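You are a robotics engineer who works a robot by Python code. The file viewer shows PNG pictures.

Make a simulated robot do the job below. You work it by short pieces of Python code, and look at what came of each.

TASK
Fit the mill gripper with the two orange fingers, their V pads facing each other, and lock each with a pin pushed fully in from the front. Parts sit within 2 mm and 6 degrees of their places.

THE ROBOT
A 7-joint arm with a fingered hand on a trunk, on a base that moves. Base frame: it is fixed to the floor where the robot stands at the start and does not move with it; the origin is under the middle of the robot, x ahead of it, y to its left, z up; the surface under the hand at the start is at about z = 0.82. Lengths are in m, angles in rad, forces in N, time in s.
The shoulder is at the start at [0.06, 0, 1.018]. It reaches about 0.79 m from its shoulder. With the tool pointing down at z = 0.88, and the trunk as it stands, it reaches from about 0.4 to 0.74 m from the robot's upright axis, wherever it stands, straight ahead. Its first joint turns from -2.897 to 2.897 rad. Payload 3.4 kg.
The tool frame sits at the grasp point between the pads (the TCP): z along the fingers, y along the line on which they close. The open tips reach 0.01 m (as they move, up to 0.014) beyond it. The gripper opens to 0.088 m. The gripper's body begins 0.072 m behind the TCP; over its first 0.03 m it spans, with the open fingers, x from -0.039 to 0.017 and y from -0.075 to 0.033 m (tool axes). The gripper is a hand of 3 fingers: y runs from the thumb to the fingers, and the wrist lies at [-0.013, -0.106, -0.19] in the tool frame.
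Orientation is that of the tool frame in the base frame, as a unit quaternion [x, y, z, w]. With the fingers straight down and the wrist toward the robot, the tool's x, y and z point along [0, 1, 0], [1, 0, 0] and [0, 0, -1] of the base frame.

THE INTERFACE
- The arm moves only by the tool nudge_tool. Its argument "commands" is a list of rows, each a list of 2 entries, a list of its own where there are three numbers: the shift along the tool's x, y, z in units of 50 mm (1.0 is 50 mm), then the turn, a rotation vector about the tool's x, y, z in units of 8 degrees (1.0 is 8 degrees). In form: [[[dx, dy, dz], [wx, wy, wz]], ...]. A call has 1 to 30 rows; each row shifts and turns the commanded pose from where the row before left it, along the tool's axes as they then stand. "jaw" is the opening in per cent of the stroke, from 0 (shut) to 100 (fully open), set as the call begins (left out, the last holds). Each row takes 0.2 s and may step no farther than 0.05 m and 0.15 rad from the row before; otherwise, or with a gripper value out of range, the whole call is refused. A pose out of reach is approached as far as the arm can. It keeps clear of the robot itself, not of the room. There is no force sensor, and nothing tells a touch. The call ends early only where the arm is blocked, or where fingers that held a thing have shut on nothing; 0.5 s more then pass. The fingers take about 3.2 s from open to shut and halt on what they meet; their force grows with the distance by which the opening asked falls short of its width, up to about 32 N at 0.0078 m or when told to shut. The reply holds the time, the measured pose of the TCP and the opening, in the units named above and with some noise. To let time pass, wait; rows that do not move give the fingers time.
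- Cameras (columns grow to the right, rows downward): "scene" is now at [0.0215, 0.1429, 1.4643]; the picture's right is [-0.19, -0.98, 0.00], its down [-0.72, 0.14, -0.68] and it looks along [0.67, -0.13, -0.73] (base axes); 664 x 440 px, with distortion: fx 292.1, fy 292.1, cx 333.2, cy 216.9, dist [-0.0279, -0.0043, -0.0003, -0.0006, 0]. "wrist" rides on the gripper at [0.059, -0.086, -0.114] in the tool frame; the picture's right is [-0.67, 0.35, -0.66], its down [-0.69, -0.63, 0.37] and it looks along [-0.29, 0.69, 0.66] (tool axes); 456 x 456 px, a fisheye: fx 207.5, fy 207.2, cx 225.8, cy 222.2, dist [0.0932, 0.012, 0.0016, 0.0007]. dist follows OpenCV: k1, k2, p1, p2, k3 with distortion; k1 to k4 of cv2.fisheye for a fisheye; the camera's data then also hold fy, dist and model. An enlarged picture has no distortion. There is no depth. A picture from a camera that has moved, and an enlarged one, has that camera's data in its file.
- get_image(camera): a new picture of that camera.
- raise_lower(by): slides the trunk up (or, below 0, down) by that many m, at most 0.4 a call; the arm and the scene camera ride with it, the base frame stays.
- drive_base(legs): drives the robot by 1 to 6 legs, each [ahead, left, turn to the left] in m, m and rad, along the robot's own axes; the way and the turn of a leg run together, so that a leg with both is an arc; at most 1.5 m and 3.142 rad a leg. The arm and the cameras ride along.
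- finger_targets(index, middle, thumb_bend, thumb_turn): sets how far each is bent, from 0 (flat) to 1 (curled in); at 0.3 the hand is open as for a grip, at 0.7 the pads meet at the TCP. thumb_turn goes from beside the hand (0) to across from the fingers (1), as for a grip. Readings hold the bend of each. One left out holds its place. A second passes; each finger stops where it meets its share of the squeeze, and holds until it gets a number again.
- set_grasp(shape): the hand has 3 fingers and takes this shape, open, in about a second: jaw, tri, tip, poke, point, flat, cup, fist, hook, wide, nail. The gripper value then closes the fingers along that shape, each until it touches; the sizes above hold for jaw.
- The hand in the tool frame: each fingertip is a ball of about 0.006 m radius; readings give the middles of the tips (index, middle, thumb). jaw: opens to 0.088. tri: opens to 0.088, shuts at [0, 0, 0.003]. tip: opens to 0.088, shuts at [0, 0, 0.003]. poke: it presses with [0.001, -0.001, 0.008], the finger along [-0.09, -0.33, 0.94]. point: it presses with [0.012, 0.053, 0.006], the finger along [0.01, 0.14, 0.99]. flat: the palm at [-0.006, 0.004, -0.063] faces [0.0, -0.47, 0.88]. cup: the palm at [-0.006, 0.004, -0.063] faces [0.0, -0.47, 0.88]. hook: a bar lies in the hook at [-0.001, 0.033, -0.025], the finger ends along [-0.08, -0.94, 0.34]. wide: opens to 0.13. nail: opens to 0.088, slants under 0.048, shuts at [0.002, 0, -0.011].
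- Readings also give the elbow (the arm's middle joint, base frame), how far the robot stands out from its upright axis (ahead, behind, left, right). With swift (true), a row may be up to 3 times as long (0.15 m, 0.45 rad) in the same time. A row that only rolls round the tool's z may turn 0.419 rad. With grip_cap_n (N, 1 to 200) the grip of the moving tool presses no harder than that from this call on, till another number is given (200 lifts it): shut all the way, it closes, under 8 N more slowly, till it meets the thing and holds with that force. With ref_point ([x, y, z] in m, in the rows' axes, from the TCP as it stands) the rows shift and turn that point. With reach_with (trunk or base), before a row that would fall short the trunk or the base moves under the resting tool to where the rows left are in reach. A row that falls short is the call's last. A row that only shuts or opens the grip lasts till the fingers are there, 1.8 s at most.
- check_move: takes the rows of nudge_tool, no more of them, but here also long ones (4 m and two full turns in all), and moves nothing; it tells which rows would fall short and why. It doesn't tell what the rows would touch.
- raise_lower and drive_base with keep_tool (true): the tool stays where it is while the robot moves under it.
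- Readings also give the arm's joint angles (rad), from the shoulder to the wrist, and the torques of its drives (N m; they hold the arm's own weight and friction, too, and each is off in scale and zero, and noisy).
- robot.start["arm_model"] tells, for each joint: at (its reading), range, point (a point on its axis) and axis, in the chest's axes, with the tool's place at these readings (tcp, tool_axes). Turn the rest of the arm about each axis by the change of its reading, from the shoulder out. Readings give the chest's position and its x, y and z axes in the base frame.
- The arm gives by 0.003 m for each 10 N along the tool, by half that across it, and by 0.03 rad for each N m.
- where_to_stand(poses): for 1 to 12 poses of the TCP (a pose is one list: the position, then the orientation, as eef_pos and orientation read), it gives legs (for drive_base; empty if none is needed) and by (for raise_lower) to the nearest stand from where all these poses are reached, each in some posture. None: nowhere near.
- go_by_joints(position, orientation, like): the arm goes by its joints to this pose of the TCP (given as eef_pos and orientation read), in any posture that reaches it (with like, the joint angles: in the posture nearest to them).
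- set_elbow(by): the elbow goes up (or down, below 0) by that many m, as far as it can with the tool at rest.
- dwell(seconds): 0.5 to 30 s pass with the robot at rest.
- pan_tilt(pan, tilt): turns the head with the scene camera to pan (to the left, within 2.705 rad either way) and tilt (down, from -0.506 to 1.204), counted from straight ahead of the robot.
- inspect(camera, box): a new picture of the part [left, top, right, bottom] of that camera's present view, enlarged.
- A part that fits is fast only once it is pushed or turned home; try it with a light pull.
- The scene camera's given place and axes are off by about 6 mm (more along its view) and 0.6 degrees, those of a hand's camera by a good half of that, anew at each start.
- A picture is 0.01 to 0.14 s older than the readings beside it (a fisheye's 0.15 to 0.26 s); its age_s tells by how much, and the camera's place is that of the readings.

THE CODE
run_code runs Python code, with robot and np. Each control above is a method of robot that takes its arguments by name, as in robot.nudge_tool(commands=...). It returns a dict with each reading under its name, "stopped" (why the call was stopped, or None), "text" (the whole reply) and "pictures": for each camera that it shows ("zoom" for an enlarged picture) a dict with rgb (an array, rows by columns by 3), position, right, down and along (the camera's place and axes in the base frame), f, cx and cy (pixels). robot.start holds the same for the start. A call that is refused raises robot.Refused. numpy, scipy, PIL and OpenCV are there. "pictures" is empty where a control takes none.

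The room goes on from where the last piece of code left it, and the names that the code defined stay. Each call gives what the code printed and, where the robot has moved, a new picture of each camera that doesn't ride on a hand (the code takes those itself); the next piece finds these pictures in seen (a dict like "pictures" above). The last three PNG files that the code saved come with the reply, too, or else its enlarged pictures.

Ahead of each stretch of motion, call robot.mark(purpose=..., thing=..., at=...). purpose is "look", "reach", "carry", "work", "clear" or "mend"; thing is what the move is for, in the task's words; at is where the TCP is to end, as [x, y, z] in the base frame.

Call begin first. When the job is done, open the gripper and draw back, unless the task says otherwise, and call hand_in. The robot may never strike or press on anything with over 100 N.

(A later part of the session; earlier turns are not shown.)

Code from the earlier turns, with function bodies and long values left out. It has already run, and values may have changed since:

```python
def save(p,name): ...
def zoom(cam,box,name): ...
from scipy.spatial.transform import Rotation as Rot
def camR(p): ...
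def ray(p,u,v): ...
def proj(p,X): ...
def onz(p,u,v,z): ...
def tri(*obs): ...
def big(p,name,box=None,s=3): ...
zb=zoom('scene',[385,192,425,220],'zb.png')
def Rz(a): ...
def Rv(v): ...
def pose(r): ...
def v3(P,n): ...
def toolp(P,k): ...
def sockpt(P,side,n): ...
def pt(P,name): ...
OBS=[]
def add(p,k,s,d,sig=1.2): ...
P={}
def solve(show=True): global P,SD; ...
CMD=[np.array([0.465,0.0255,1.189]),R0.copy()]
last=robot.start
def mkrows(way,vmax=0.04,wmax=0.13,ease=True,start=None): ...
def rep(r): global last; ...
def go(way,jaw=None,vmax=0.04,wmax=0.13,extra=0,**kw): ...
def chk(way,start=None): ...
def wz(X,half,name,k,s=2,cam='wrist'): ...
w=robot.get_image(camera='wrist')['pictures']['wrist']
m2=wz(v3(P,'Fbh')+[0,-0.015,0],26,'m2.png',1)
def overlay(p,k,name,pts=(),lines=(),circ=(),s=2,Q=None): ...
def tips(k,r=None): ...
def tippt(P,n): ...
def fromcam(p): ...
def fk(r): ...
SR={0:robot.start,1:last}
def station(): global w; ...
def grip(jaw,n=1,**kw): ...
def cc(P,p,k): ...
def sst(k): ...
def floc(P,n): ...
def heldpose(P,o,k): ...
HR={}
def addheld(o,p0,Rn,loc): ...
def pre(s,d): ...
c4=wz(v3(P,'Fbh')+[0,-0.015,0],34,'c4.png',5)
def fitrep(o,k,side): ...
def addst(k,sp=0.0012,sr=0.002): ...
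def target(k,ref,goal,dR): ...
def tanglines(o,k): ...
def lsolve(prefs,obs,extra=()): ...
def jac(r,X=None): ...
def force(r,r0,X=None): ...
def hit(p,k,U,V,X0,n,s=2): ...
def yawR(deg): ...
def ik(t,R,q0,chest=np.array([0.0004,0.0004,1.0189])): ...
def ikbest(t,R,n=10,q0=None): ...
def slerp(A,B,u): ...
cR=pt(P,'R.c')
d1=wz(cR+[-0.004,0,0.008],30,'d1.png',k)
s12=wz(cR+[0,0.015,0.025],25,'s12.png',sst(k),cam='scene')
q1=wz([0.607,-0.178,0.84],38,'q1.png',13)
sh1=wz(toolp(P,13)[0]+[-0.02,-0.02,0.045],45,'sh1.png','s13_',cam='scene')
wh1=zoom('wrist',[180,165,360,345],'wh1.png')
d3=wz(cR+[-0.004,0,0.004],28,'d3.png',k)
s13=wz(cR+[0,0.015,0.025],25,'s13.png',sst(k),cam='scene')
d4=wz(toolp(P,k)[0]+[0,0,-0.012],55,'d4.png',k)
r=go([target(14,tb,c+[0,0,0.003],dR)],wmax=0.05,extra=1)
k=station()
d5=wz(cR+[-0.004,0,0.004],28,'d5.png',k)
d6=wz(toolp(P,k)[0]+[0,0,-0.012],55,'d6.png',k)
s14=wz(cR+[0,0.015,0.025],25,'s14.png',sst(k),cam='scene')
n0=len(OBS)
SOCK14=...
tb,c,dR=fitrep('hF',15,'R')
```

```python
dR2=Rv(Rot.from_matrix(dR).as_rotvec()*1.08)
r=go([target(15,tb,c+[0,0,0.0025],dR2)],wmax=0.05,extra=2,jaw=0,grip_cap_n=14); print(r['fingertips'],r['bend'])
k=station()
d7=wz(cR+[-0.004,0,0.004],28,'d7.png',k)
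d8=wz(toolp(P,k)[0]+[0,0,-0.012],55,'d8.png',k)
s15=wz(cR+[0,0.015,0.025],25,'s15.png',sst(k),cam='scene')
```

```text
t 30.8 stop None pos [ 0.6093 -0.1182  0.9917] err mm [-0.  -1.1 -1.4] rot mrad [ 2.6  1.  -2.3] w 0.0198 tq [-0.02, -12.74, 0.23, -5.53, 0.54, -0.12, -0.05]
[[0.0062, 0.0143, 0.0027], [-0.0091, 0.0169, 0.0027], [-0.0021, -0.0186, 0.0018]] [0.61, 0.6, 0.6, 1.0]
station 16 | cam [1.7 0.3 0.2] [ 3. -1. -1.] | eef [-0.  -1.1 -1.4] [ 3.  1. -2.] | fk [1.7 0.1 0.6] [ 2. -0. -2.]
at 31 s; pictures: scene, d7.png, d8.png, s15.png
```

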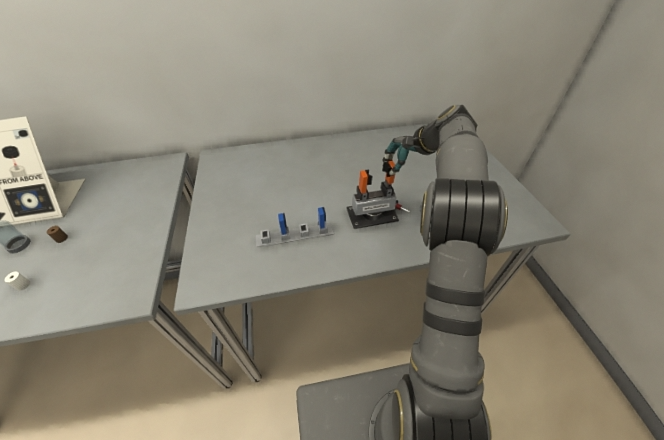

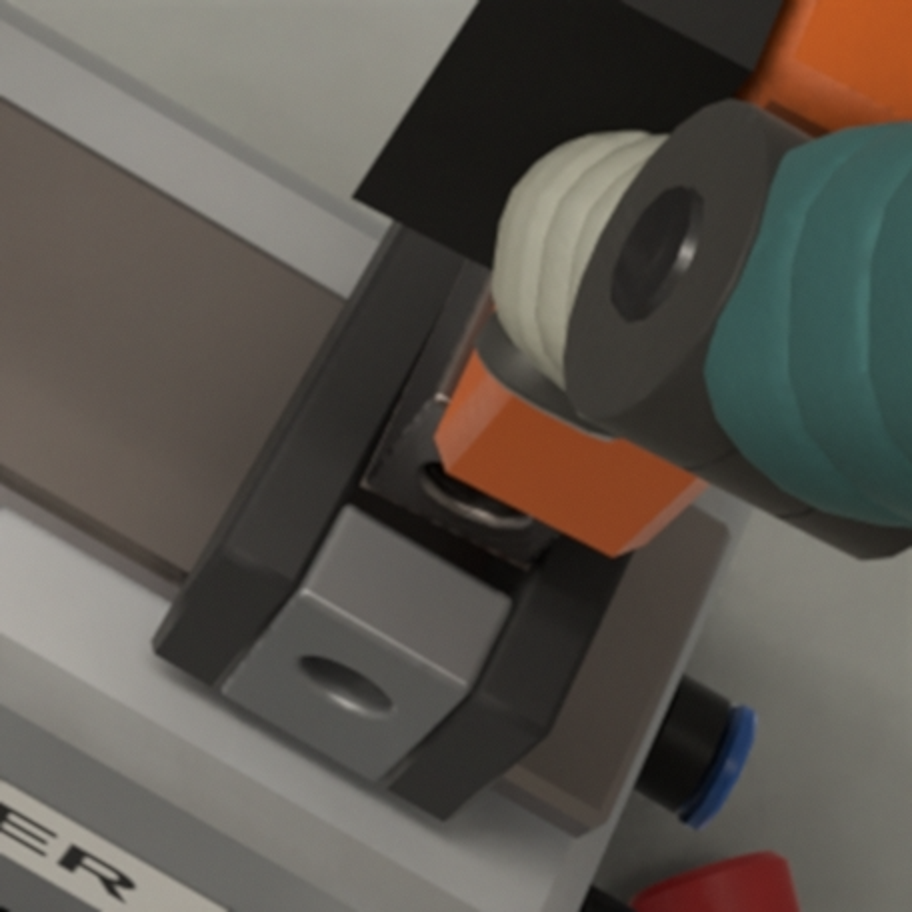

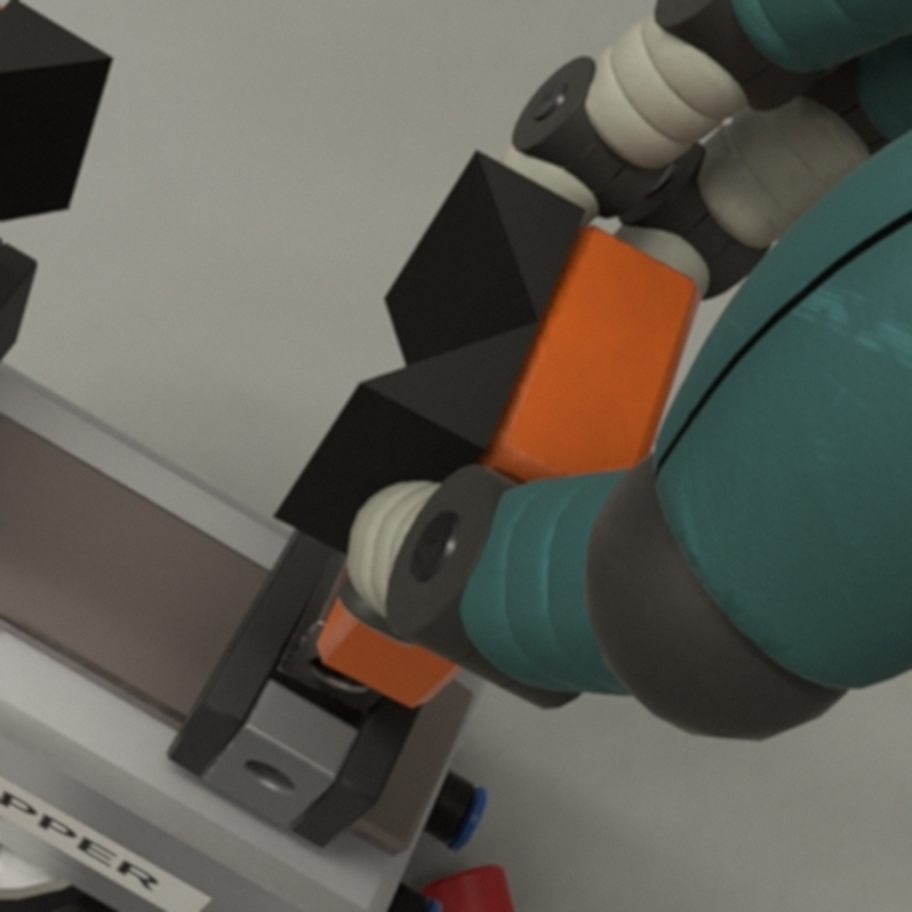

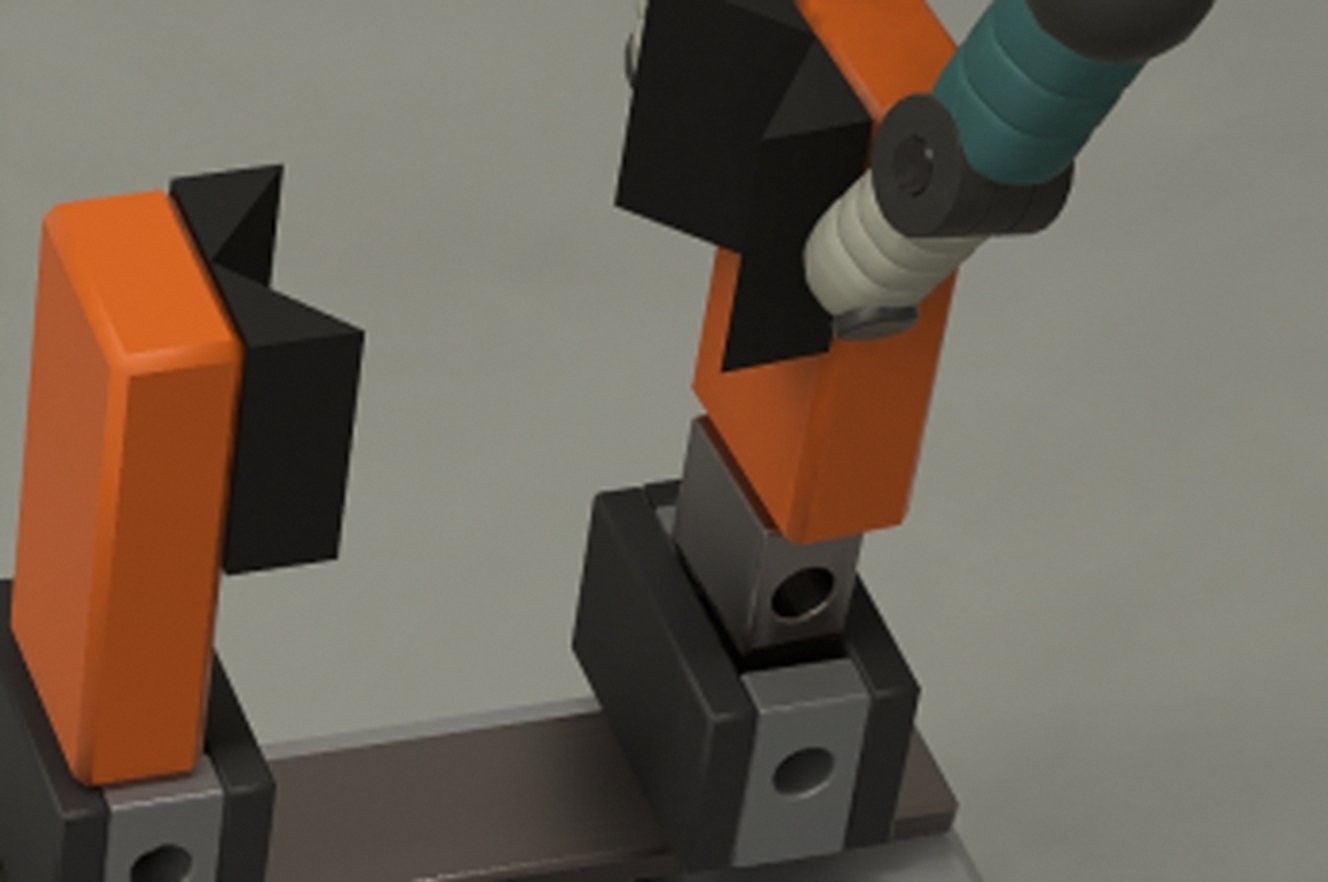

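```python
n0=len(OBS)
addheld('hG',v3(P,'hAhp'),Rv(v3(P,'hAhr'))@HR['hA'],lambda P,m:floc(P,m))
add(d7,16,2,pre('hG.16_',{'ltb':(351,198),'tfl':(363,483),'tbl':(526,568),'obl2':(614,557),'ofl2':(444,470),'ofl1':(434,437)}))
add(d8,16,2,pre('hG.16_',{'lt':(362,383),'ltb':(275,517),'rt':(477,150),'rtb':(384,300),'ri':(586,209),'vc':(540,322)}))
add(d7,16,2,pre('R.',{'hole':(345,685),'ftl':(300,588),'ftr':(469,690),'fil':(348,503),'fir':(513,600),'fbl':(221,690),'fbr':(378,785)}))
add(s15,'s16_',2,{n:(u+1,v) for n,(u,v) in SOCK14.items()})
add(s15,'s16_',2,pre('hG.16_',{'tfl':(745,655),'tbl':(844,633),'ltb':(720,373),'rtb':(614,204),'lib':(828,352),'obl2':(897,525),'ofl2':(803,545),'ofr1':(691,388),'lt':(762,141),'li':(871,121)}))
lsolve(['k16','s16_','hGh'],OBS[n0:])
tb,c,dR=fitrep('hG',16,'R')
```

```text
rms 0.69 []
k16p0=-0.0002(0.3) k16r0=-0.0031(2.0) k16p1=0.0011(0.2) k16r1=-0.0012(1.9) k16p2=-0.0008(0.5) k16r2=0.0006(1.9) s16_r0=0.0001(0.6) s16_r1=0.0001(0.3) s16_r2=0.0001(0.6) hGhp0=0.0004(0.2) hGhr0=0.0125(3.2) hGhp1=-0.0019(0.3) hGhr1=0.0077(1.9) hGhp2=-0.0132(0.4) hGhr2=-0.0420(3.7)
tang - socket mm [0.26 0.76 2.22] turn needed deg [-0.2508  1.413  -3.7302]
at 31 s; pictures: none, as the robot has not moved
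```

```python
dR2=Rv(Rot.from_matrix(dR).as_rotvec()*0.92)
robot.mark(purpose='work',thing='orange finger into the right socket',at=(CMD[0]+[0,0,-0.019]).tolist())
r=go([target(16,tb,c+[0,0.0001,0.0022],dR2),target(16,tb,c+[0,0.0001,-0.003],dR2)],vmax=0.003,wmax=0.05); print(r['fingertips'],r['bend'])
k=station()
print('force on hand',force(last,SR[16],c))
d9=wz(cR+[-0.004,0,0.004],28,'d9.png',k)
d10=wz(toolp(P,k)[0]+[0,0,-0.012],55,'d10.png',k)
s16=wz(cR+[0,0.015,0.025],25,'s16.png',sst(k),cam='scene')
```

```text
t 32.2 stop None pos [ 0.6112 -0.1179  0.9874] err mm [ 0.5 -0.3 -0.4] rot mrad [-2.1 -3.6  4.8] w 0.0202 tq [0.04, -12.6, 0.28, -5.31, 0.5, -0.22, -0.07]
[[0.0062, 0.0143, 0.0027], [-0.0096, 0.0158, 0.0028], [0.0004, -0.0189, 0.0026]] [0.61, 0.61, 0.58, 1.0]
station 17 | cam [ 1.7 -0.2  0.2] [-1. -3.  6.] | eef [ 0.5 -0.3 -0.4] [-2. -4.  5.] | fk [ 1.5 -0.1  0.8] [-0. -3.  5.]
force on hand [-0.4692  0.1096  0.6871]
at 32 s; pictures: scene, d9.png, d10.png, s16.png
```

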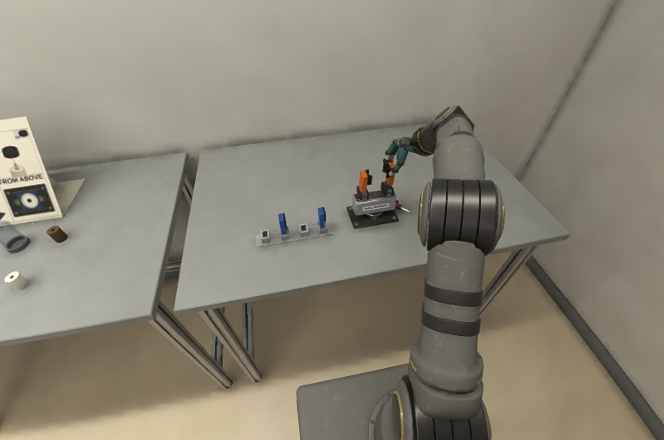

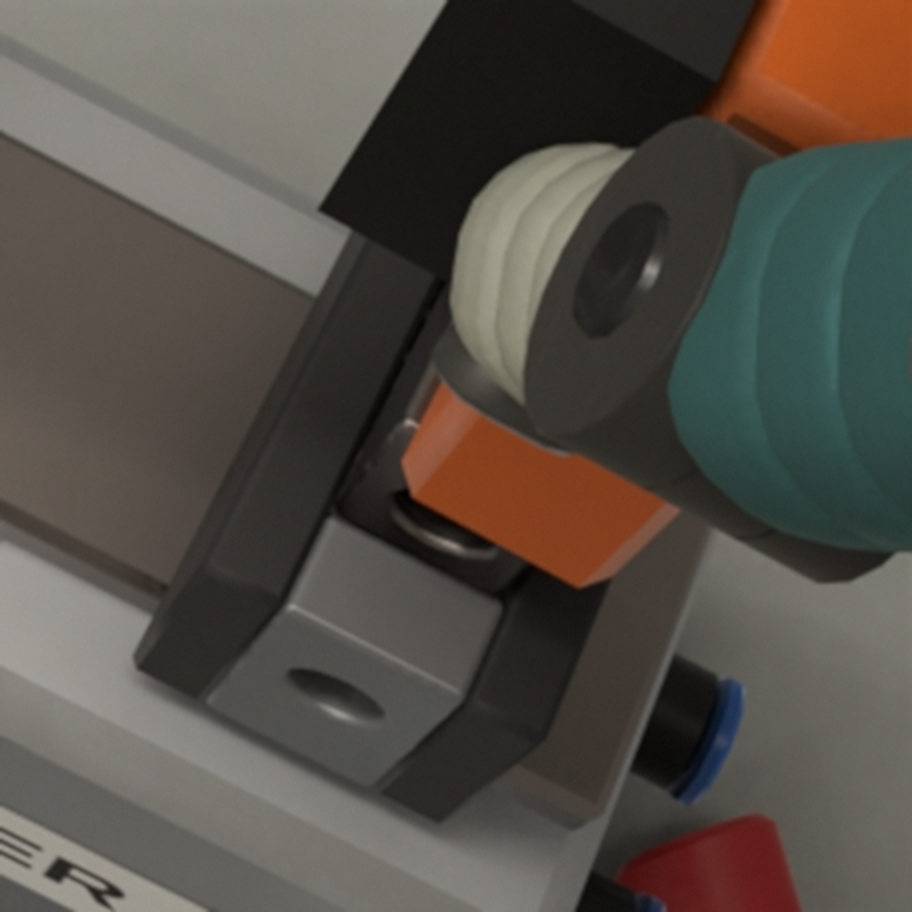

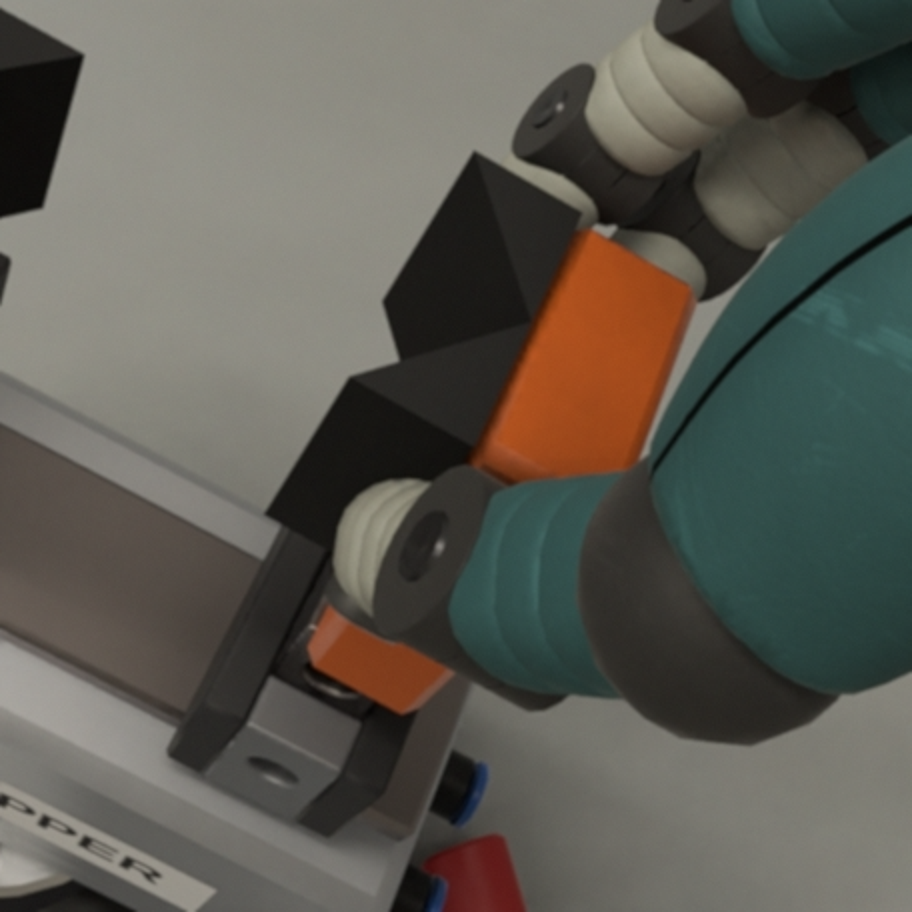

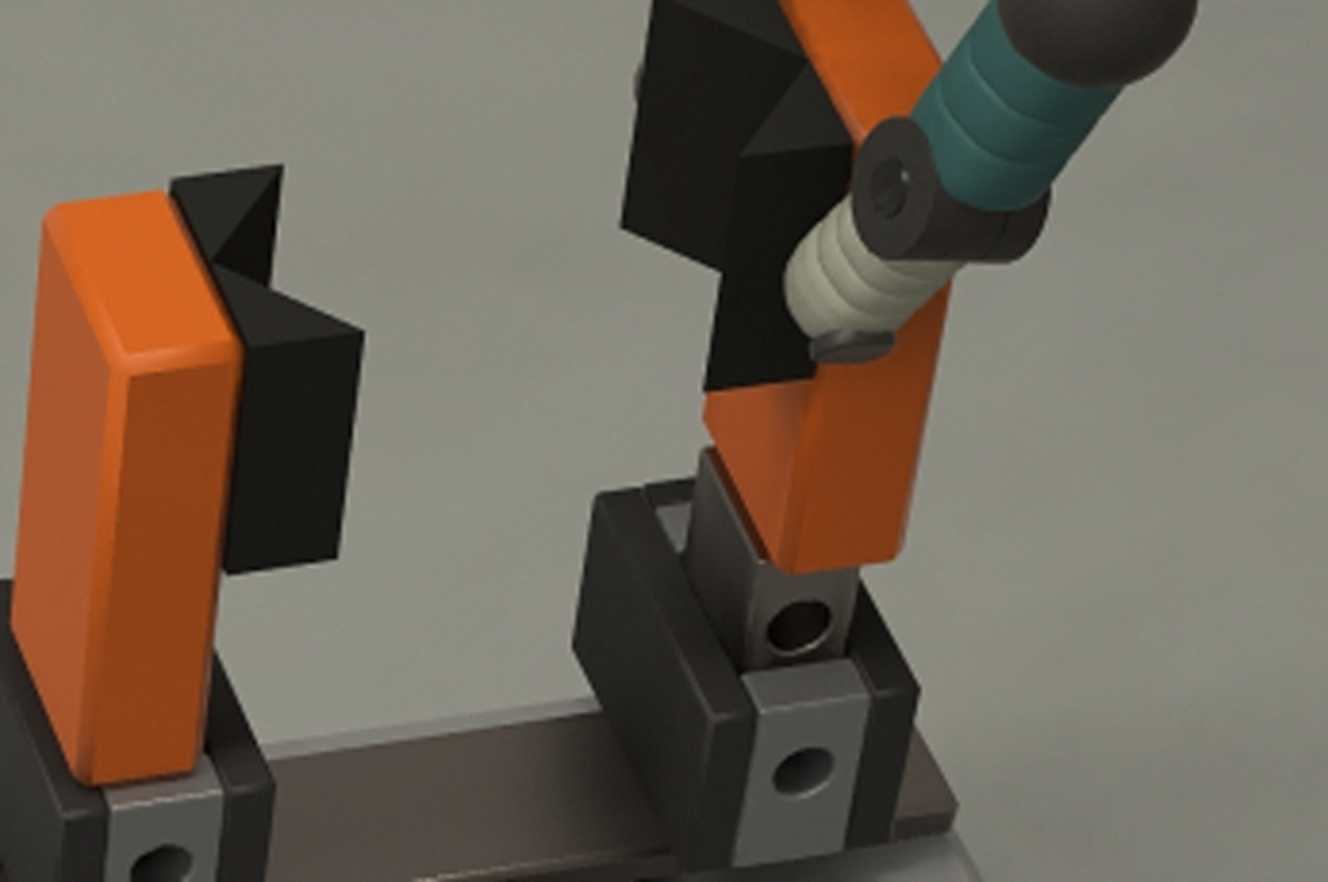

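```python
r=go([(CMD[0]+[0,0,-0.0162],CMD[1])],vmax=0.005); print(r['fingertips'],r['bend'])
k=station()
print('force on hand',force(last,SR[16],c))
d11=wz(cR+[-0.004,0,0.01],40,'d11.png',k)
q2=wz([0.607,-0.178,0.84],42,'q2.png',k)
s17=wz(cR+[0,0.015,0.025],25,'s17.png',sst(k),cam='scene')
```

```text
t 33.4 stop None pos [ 0.6107 -0.1187  0.9727] err mm [-0.  -1.1  1.1] rot mrad [-2.1 -3.6  4.8] w 0.02 tq [-0.38, -11.25, 0.7, -4.31, 0.36, -0.06, -0.07]
[[0.0062, 0.0164, 0.003], [-0.0091, 0.0153, 0.0041], [0.0003, -0.0189, 0.0031]] [0.61, 0.6, 0.59, 1.0]
station 18 | cam [1.  0.5 2.7] [-2. -4.  6.] | eef [-0.  -1.1  1.1] [-2. -4.  5.] | fk [ 1.1 -0.7  1.7] [-1. -3.  5.]
force on hand [-0.6671 -0.6689  3.2846]
at 33 s; pictures: scene, d11.png, q2.png, s17.png
```

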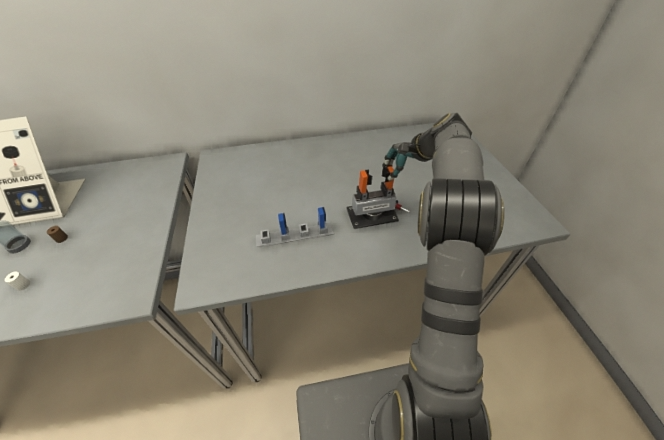

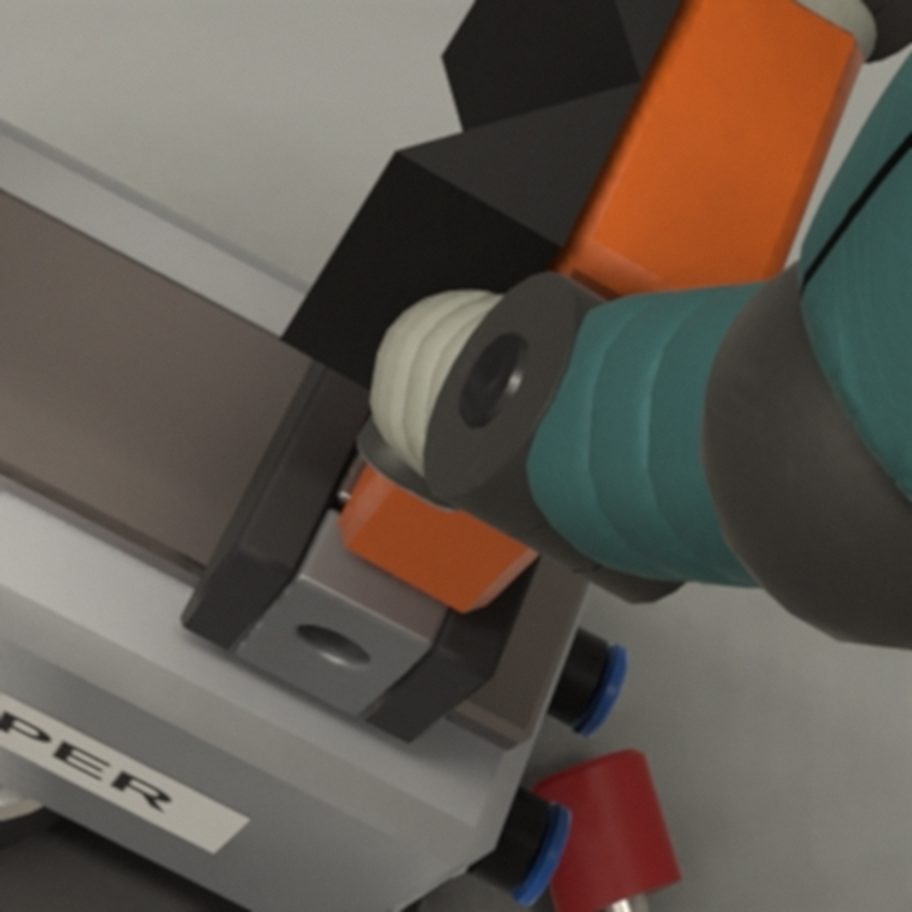

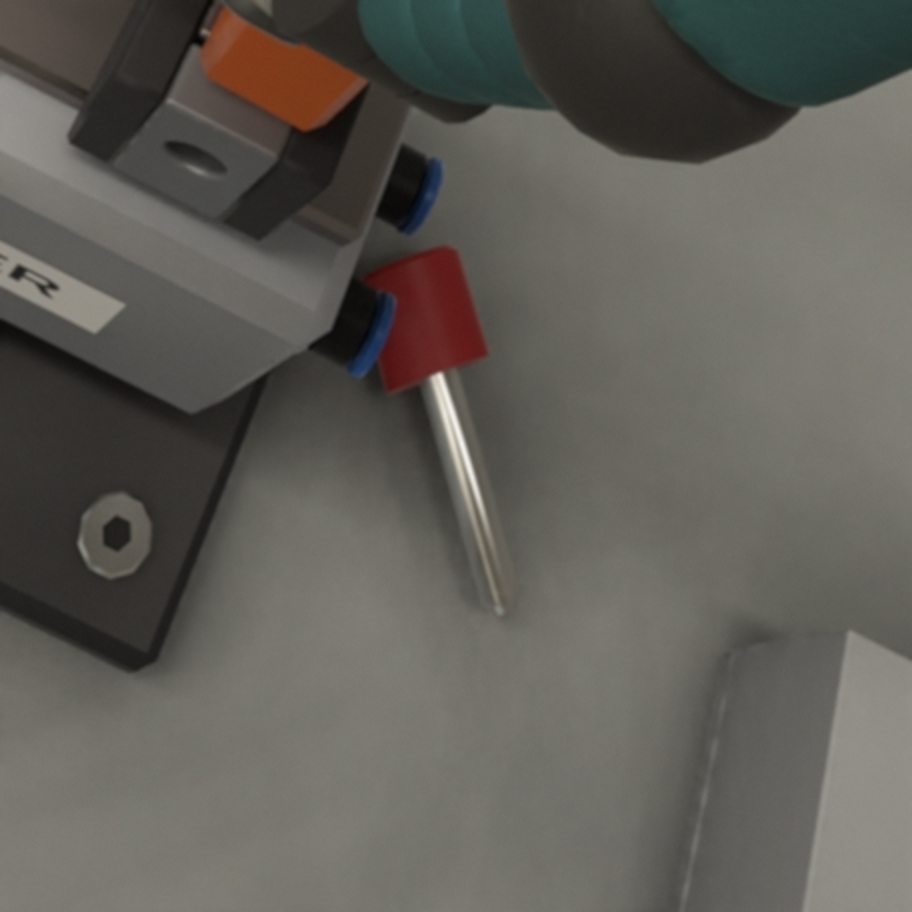

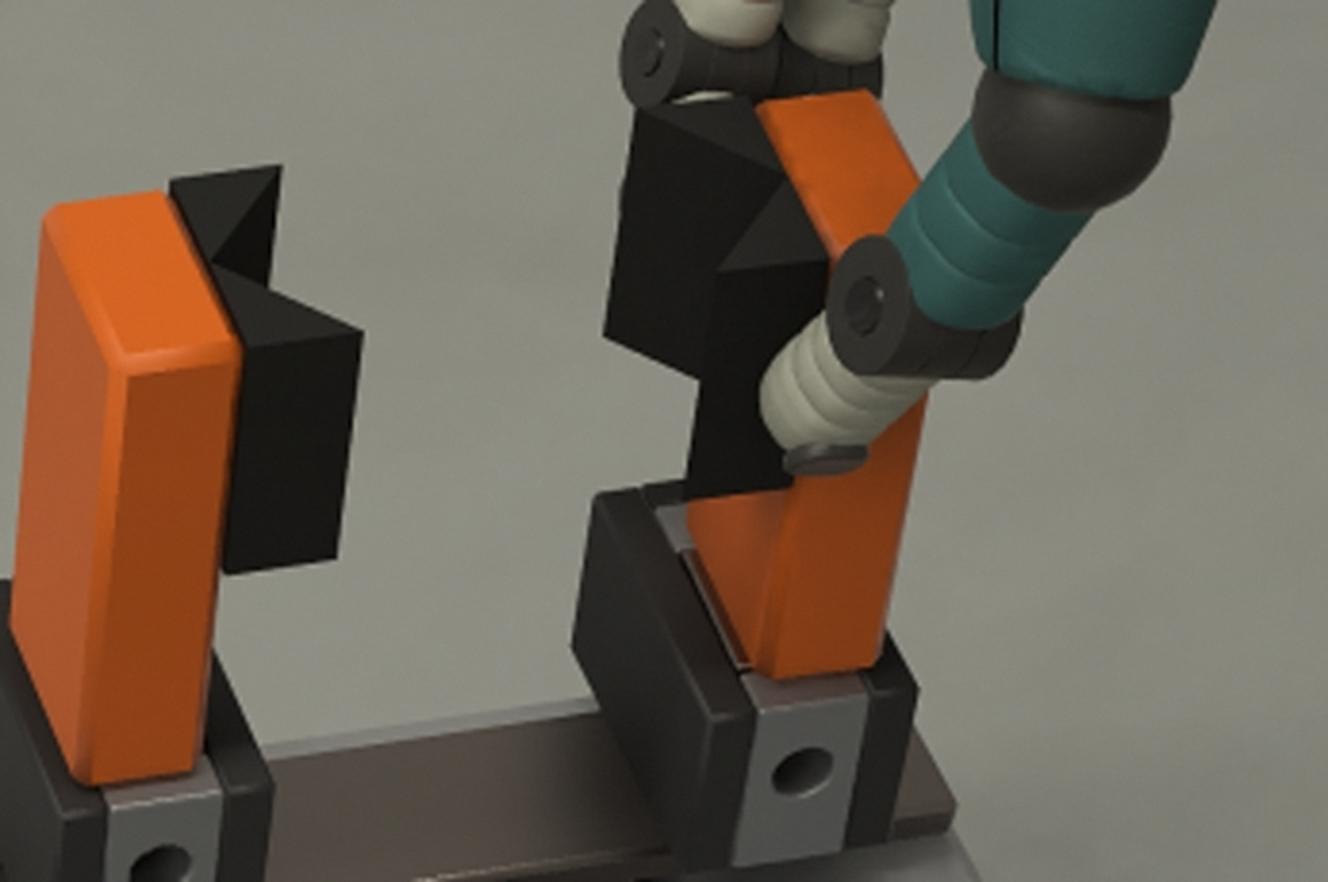

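```python
n0=len(OBS)
addheld('hH',v3(P,'hAhp'),Rv(v3(P,'hAhr'))@HR['hA'],lambda P,m:floc(P,m))
add(d11,18,2,pre('hH.18_',{'ltb':(282,339),'lt':(397,151),'rtb':(441,56),'vc':(641,80),'obl2':(464,613),'ofl2':(346,546),'ofl1':(338,521)}))
add(d11,18,2,pre('R.',{'hole':(333,645),'ftl':(296,573),'ftr':(429,648),'fbl':(235,650),'fbr':(360,718)}))
add(q2,18,2,{'F.bd':(849,630)})
add(s17,'s18_',2,SOCK14)
add(s17,'s18_',2,pre('hH.18_',{'rtb':(603,335),'lib':(791,488),'obl2':(872,666),'ofl2':(774,680),'lt':(717,272),'li':(829,259),'rt':(637,109),'ri':(748,98)}))
lsolve(['k18','s18_','hHh'],OBS[n0:])
tb,c,dR=fitrep('hH',18,'R'); print(heldpose(P,'hH',18)[0]-c)
def T2(*o): return tri(*[(cc(P,p,k),(u+.5)/2-.5,(v+.5)/2-.5) for p,k,(u,v) in o])
t,R=toolp(P,13)
for n,a,b in (('iDIP',(386,487),(212,284)),('iPIP',(418,370),(294,214)),('iMCP',(548,203),(500,150)),('tIP',(516,620),(141,510)),('tMCP',(641,515),(302,548)),('tCMC',(705,280),(610,375))):
    X,e=T2((sh1,'s13_',a),(wh1,13,b)); print(n,R.T@(X-t),e)
X,e=T2((s12,'s13_',(884,208)),(d1,13,(540,318))); print('nail',R.T@(X-t),e)
print('pin tip',T2((zb,'s',(799,605)),(m2,1,(75,151)),(c4,5,(38,106)),(q1,13,(513,602)),(q2,18,(499,612))))
print('pin neck',T2((zb,'s',(547,486)),(q1,13,(463,360)),(q2,18,(438,373))))
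print('head ctr',T2((zb,'s',(481,455)),(q1,13,(451,303)),(q2,18,(424,317))))
print('fit front',T2((zb,'s',(460,308)),(q1,13,(386,318)),(q2,18,(374,335))))
print('plate FR',T2((zb,'s',(491,843)),(q1,13,(163,632)),(q2,18,(150,661))))
```

```text
rms 0.65 []
k18p0=0.0007(0.3) k18r0=-0.0003(1.6) k18p1=-0.0005(0.1) k18r1=-0.0014(1.9) k18p2=-0.0013(0.5) k18r2=-0.0003(1.6) s18_r0=-0.0004(0.7) s18_r1=0.0003(0.3) s18_r2=0.0007(0.6) hHhp0=0.0015(0.2) hHhr0=0.0102(3.8) hHhp1=-0.0013(0.4) hHhr1=0.0050(2.4) hHhp2=-0.0125(0.5) hHhr2=0.0014(4.6)
tang - socket mm [  0.14  -0.49 -17.4 ] turn needed deg [ 0.2596 -0.4505  1.7225]
[ 0.0007 -0.0002  0.0576]
iDIP [ 0.0109  0.0247 -0.0068] [0.0001, 0.0001]
iPIP [ 0.0127  0.0306 -0.0272] [0.0, 0.0]
iMCP [ 0.0047  0.0317 -0.0627] [0.0002, 0.0002]
tIP [ 0.007  -0.0247 -0.0138] [0.0003, 0.0003]
tMCP [ 0.0001 -0.0312 -0.0416] [0.0005, 0.0005]
tCMC [ 0.0194 -0.0398 -0.0896] [0.0016, 0.0016]
nail [-0.0012 -0.0226  0.008 ] [0.0003, 0.0003]
pin tip (array([ 0.5918, -0.1969,  0.8288]), [0.0008, 0.0002, 0.0004, 0.0003, 0.0005])
pin neck (array([ 0.6155, -0.1776,  0.8277]), [0.0006, 0.0002, 0.0005])
head ctr (array([ 0.6216, -0.1725,  0.8275]), [0.0004, 0.0002, 0.0003])
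fit front (array([ 0.602 , -0.1561,  0.8706]), [0.0005, 0.0002, 0.0003])
plate FR (array([ 0.5681, -0.1549,  0.8262]), [0.0005, 0.0002, 0.0004])
at 33 s; pictures: none, as the robot has not moved
```

```python
def handballs(h=0.017):
    d=h-0.017; B=[]
    def cap(n,a,b,ra,rb,m=5):
        for u in np.linspace(0,1,m): B.append((n,np.array(a)*(1-u)+np.array(b)*u,ra*(1-u)+rb*u))
    for n,x0,x1 in (('idx',0.005,0.005),('mid',-0.009,-0.016)):
        tp=(x0,h,0.003);D=(x0,0.0247+d*0.85,-0.007);Pp=((x0+x1)/2,0.0306+d*0.55,-0.027);M=(x1,0.029,-0.063)
        cap(n+'tip',tp,D,0.006,0.008,3);cap(n,D,Pp,0.0085,0.009);cap(n,Pp,M,0.009,0.009)
    tp=(0,-h,0.002);I=(0,-0.0247-d*0.8,-0.014);M=(0,-0.031-d*0.45,-0.042);C=(0.004,-0.033,-0.085)
    cap('thtip',tp,I,0.007,0.0095,3);B.append(('nail',np.array([0,-h-0.005,0.007]),0.003));cap('th',I,M,0.0095,0.011);cap('thmeta',M,C,0.013,0.016)
    cap('palm',(-0.006,0.012,-0.078),(-0.012,-0.035,-0.105),0.022,0.03);cap('wrist',(-0.013,-0.055,-0.122),(-0.013,-0.106,-0.19),0.04,0.052)
    cap('cam',(0.061,-0.092,-0.12),(0.02,-0.08,-0.14),0.022,0.014,3)
    return B
Mo=np.array([P['Mx'],P['My'],0]); RMz=Rz(P['Ma'])
def mb(x0,x1,y0,y1,z0,z1): return (Mo+RMz@[(x0+x1)/2,(y0+y1)/2,(z0+z1)/2],np.array([x1-x0,y1-y0,z1-z0])/2)
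def wb_(c,h): return (np.array(c,float),np.array(h,float))
BOX={'table':wb_([0.75,-0.1,0.77],[0.35,0.6,0.05]),'plate':mb(-0.027,0.059,-0.07,0.07,0.82,0.829),'body':mb(-0.006,0.04,-0.06,0.06,0.848,0.901),
 'fit':mb(0.002,0.034,-0.073,-0.06,0.865,0.876),'sL':mb(0,0.038,0.024,0.048,0.9,0.928),'sR':mb(0,0.038,-0.048,-0.024,0.9,0.928),
 'fL':mb(0.003,0.031,0.019,0.046,0.928,0.987),'fR':mb(0.003,0.031,-0.046,-0.019,0.928,0.987),'block':wb_([0.5853,-0.285,0.8376],[0.02,0.05,0.0177]),
 'blue1':wb_([0.575,0.077,0.862],[0.016,0.012,0.042]),'blue2':wb_([0.572,0.181,0.862],[0.016,0.012,0.042])}
def clear(t,R,h=0.017,skip=(),n=3,more=()):
    B=handballs(h)+list(more); X=np.array([t+R@b[1] for b in B]); rr=np.array([b[2] for b in B]); out=[]
    for nm,(c_,hh) in BOX.items():
        if nm in skip: continue
        q=np.abs((X-c_)@RMz)-hh; d=np.linalg.norm(np.maximum(q,0),axis=1)+np.minimum(q.max(1),0)-rr; i=d.argmin(); out.append((round(d[i]*1e3,1),nm,B[i][0]))
    return sorted(out)[:n]
def pathclear(way,h=0.017,skip=(),start=None,more=()):
    pts=[start or tuple(CMD)]+[(np.array(a,float),b) for a,b in way]
    for a,b in zip(pts,pts[1:]):
        best={}
        for u in np.linspace(0,1,12):
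            for d,nm,pn in clear(a[0]*(1-u)+b[0]*u,slerp(a[1],b[1],u),h,skip,20,more):
                if nm not in best or d<best[nm][0]: best[nm]=(float(d),nm,pn)
        print('  ',sorted(best.values())[:3])
def Rins(beta,roll=0):
    # tool y to the right, hand leaning back by beta from upright
    return RMz@Rv([np.radians(roll),0,0])@Rv([0,-np.radians(beta),0])@yawR(-90)
print(Rins(90))
R2=yawR(-50); ax=np.array([-0.0015,0.001,0])
g2=v3(P,'Fp2')+[0,0,-0.004]-R2@ax
p0,Rc=CMD[0]+[0,0,0.002],CMD[1].copy()
way2=[(p0+[0,-0.014,0.032],Rc),(p0+[-0.004,-0.07,0.03],slerp(Rc,R2,0.3)),(g2+[0,0.015,0.075],slerp(Rc,R2,0.92)),(g2+[0,0,0.035],R2)]
pathclear(way2+[(g2,R2)],0.026); chk(way2+[(g2,R2)])
hL=pt(P,'L.hole'); uM=RMz[:,0]; print(hL,pt(P,'R.hole'))
for roll in (0,15,30):
    Ri=Rins(90,roll)
    wy=[(g2+[0,0,0.045],R2),([0.54,-0.2,0.94],slerp(R2,Ri,0.5)),(hL-uM*0.065,Ri),(hL-uM*0.012,Ri)]
    print('roll',roll); pathclear(wy,0.012,start=(g2,R2)); chk(way2+[(g2,R2)]+wy)
    q=np.array(last['joint angles'])
    for t,R in way2+[(g2,R2)]+wy: q,e=ik(t,R,q); print('   ',np.round(q,2),round(e,2))
```

```text
[[ 0.      0.0265  0.9996]
 [ 0.     -0.9996  0.0265]
 [ 1.      0.     -0.    ]]
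   [(4.6, 'fR', 'thtip'), (31.6, 'sR', 'midtip'), (43.3, 'fL', 'idxtip')]
   [(13.4, 'fR', 'midtip'), (59.2, 'fL', 'idxtip'), (65.9, 'sR', 'midtip')]
   [(46.6, 'fR', 'thtip'), (76.9, 'block', 'nail'), (81.6, 'sR', 'nail')]
   [(36.6, 'block', 'nail'), (57.4, 'fR', 'cam'), (71.9, 'table', 'nail')]
   [(1.6, 'block', 'nail'), (36.9, 'table', 'nail'), (49.3, 'fR', 'cam')]
every row is in reach
fingertips at the last pose, as now bent (base frame): [[0.602, -0.318, 0.863], [0.59, -0.327, 0.862], [0.575, -0.294, 0.863]]
[ 0.5916 -0.0492  0.9181] [ 0.5935 -0.1208  0.9181]
roll 0
   [(1.6, 'block', 'nail'), (36.9, 'table', 'nail'), (49.3, 'fR', 'cam')]
   [(46.6, 'block', 'nail'), (62.2, 'fR', 'cam'), (66.8, 'body', 'nail')]
   [(42.8, 'table', 'wrist'), (48.2, 'sR', 'idxtip'), (50.2, 'body', 'midtip')]
   [(2.6, 'body', 'midtip'), (3.0, 'sL', 'thtip'), (7.0, 'fL', 'idxtip')]
every row is in reach
fingertips at the last pose, as now bent (base frame): [[0.584, -0.066, 0.923], [0.585, -0.066, 0.908], [0.583, -0.031, 0.918]]
    [ 0.25  0.64 -0.3   1.16  0.85  1.02 -0.64] 0.0
    [ 0.19  0.63 -0.44  1.17  0.74  0.91 -0.44] 0.0
    [ 0.02  0.83 -0.8   1.2   0.58  0.7   0.04] 0.0
    [ 0.02  0.93 -0.81  1.2   0.58  0.63  0.11] 0.0
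    [ 0.03  0.97 -0.78  1.23  0.61  0.55  0.1 ] 0.0
    [ 0.02  0.91 -0.82  1.19  0.57  0.65  0.11] 0.0
    [ 0.16  0.28 -0.28  2.16  0.1  -0.36  0.93] 0.0
    [-0.16  0.66  0.02  2.3   0.8  -1.45  1.43] 0.0
    [-0.14  0.73  0.01  2.09  0.8  -1.35  1.34] 0.0
roll 15
   [(1.6, 'block', 'nail'), (36.9, 'table', 'nail'), (49.3, 'fR', 'cam')]
   [(46.6, 'block', 'nail'), (62.2, 'fR', 'cam'), (66.9, 'body', 'nail')]
   [(48.5, 'sR', 'idxtip'), (50.0, 'body', 'midtip'), (51.7, 'fR', 'idxtip')]
   [(0.1, 'body', 'midtip'), (3.0, 'sL', 'thtip'), (7.7, 'fL', 'thtip')]
every row is in reach
fingertips at the last pose, as now bent (base frame): [[0.584, -0.067, 0.919], [0.584, -0.063, 0.904], [0.583, -0.032, 0.923]]
    [ 0.25  0.64 -0.3   1.16  0.85  1.02 -0.64] 0.0
    [ 0.19  0.63 -0.44  1.17  0.74  0.91 -0.44] 0.0
    [ 0.02  0.83 -0.8   1.2   0.58  0.7   0.04] 0.0
    [ 0.02  0.93 -0.81  1.2   0.58  0.63  0.11] 0.0
    [ 0.03  0.97 -0.78  1.23  0.61  0.55  0.1 ] 0.0
    [ 0.02  0.91 -0.82  1.19  0.57  0.65  0.11] 0.0
    [ 0.32  0.26 -0.12  2.12  0.17 -0.23  0.93] 0.0
    [-0.01  0.55  0.17  2.34  0.8  -1.29  1.53] 0.0
    [-0.01  0.64  0.16  2.12  0.81 -1.2   1.44] 0.0
roll 30
   [(1.6, 'block', 'nail'), (36.9, 'table', 'nail'), (49.3, 'fR', 'cam')]
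   [(46.6, 'block', 'nail'), (62.2, 'fR', 'cam'), (67.3, 'body', 'nail')]
   [(48.9, 'sR', 'idxtip'), (50.0, 'body', 'idxtip'), (52.2, 'fR', 'idxtip')]
   [(-1.5, 'body', 'midtip'), (2.6, 'sL', 'nail'), (6.3, 'fL', 'nail')]
every row is in reach
fingertips at the last pose, as now bent (base frame): [[0.583, -0.067, 0.915], [0.584, -0.06, 0.902], [0.582, -0.034, 0.928]]
    [ 0.25  0.64 -0.3   1.16  0.85  1.02 -0.64] 0.0
    [ 0.19  0.63 -0.44  1.17  0.74  0.91 -0.44] 0.0
    [ 0.02  0.83 -0.8   1.2   0.58  0.7   0.04] 0.0
    [ 0.02  0.93 -0.81  1.2   0.58  0.63  0.11] 0.0
    [ 0.03  0.97 -0.78  1.23  0.61  0.55  0.1 ] 0.0
    [ 0.02  0.91 -0.82  1.19  0.57  0.65  0.11] 0.0
    [ 0.51  0.26  0.07  2.07  0.45 -0.1   0.72] 0.0
    [ 0.22  0.46  0.37  2.37  0.78 -1.12  1.63] 0.0
    [ 0.2   0.57  0.35  2.15  0.8  -1.05  1.53] 0.0
at 33 s; pictures: scene
```

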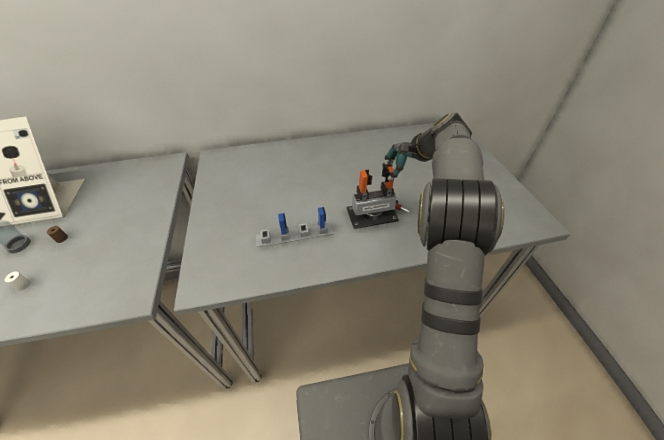

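```python
robot.mark(purpose='clear',thing='orange finger in the right socket',at=way2[0][0].tolist())
r=go([(CMD[0]+[0,0,0.002],CMD[1])],jaw=50,extra=3)
if r['gripper_width']>0.036:
    robot.mark(purpose='reach',thing='pin standing in the block',at=g2.tolist())
    r=go([(np.array(a)-[0.001,0,0],b) for a,b in way2],wmax=0.14)
k=station(); big(w,'w.png',s=2); print(last['joint angles'])
p1=wz(v3(P,'Fp2')+[0,0.015,-0.012],65,'p1.png',k)
p2=wz(v3(P,'Fp2')+[0,0,-0.006],24,'p2.png',k)
```

```text
t 34.7 stop None pos [ 0.6107 -0.119   0.972 ] err mm [-0.  -1.4 -1.6] rot mrad [-2.1 -3.6  4.8] w 0.0408 tq [-0.08, -12.19, 0.22, -5.2, 0.39, -0.11, -0.05]
t 36.9 stop None pos [ 0.5847 -0.3092  0.9036] err mm [-1.  -1.   1.7] rot mrad [-0.7  1.9  2.3] w 0.0415 tq [-0.15, -12.39, -2.37, -4.54, 0.03, -0.51, -0.04]
station 19 | cam [ 2.6 -1.6  2. ] [ 0. -0.  3.] | eef [-1.  -1.   1.7] [-1.  2.  2.] | fk [-1.  -0.9  0.9] [2. 2. 2.]
[0.04, 0.908, -0.778, 1.196, 0.538, 0.628, 0.127]
at 37 s; pictures: scene, w.png, p1.png, p2.png
```

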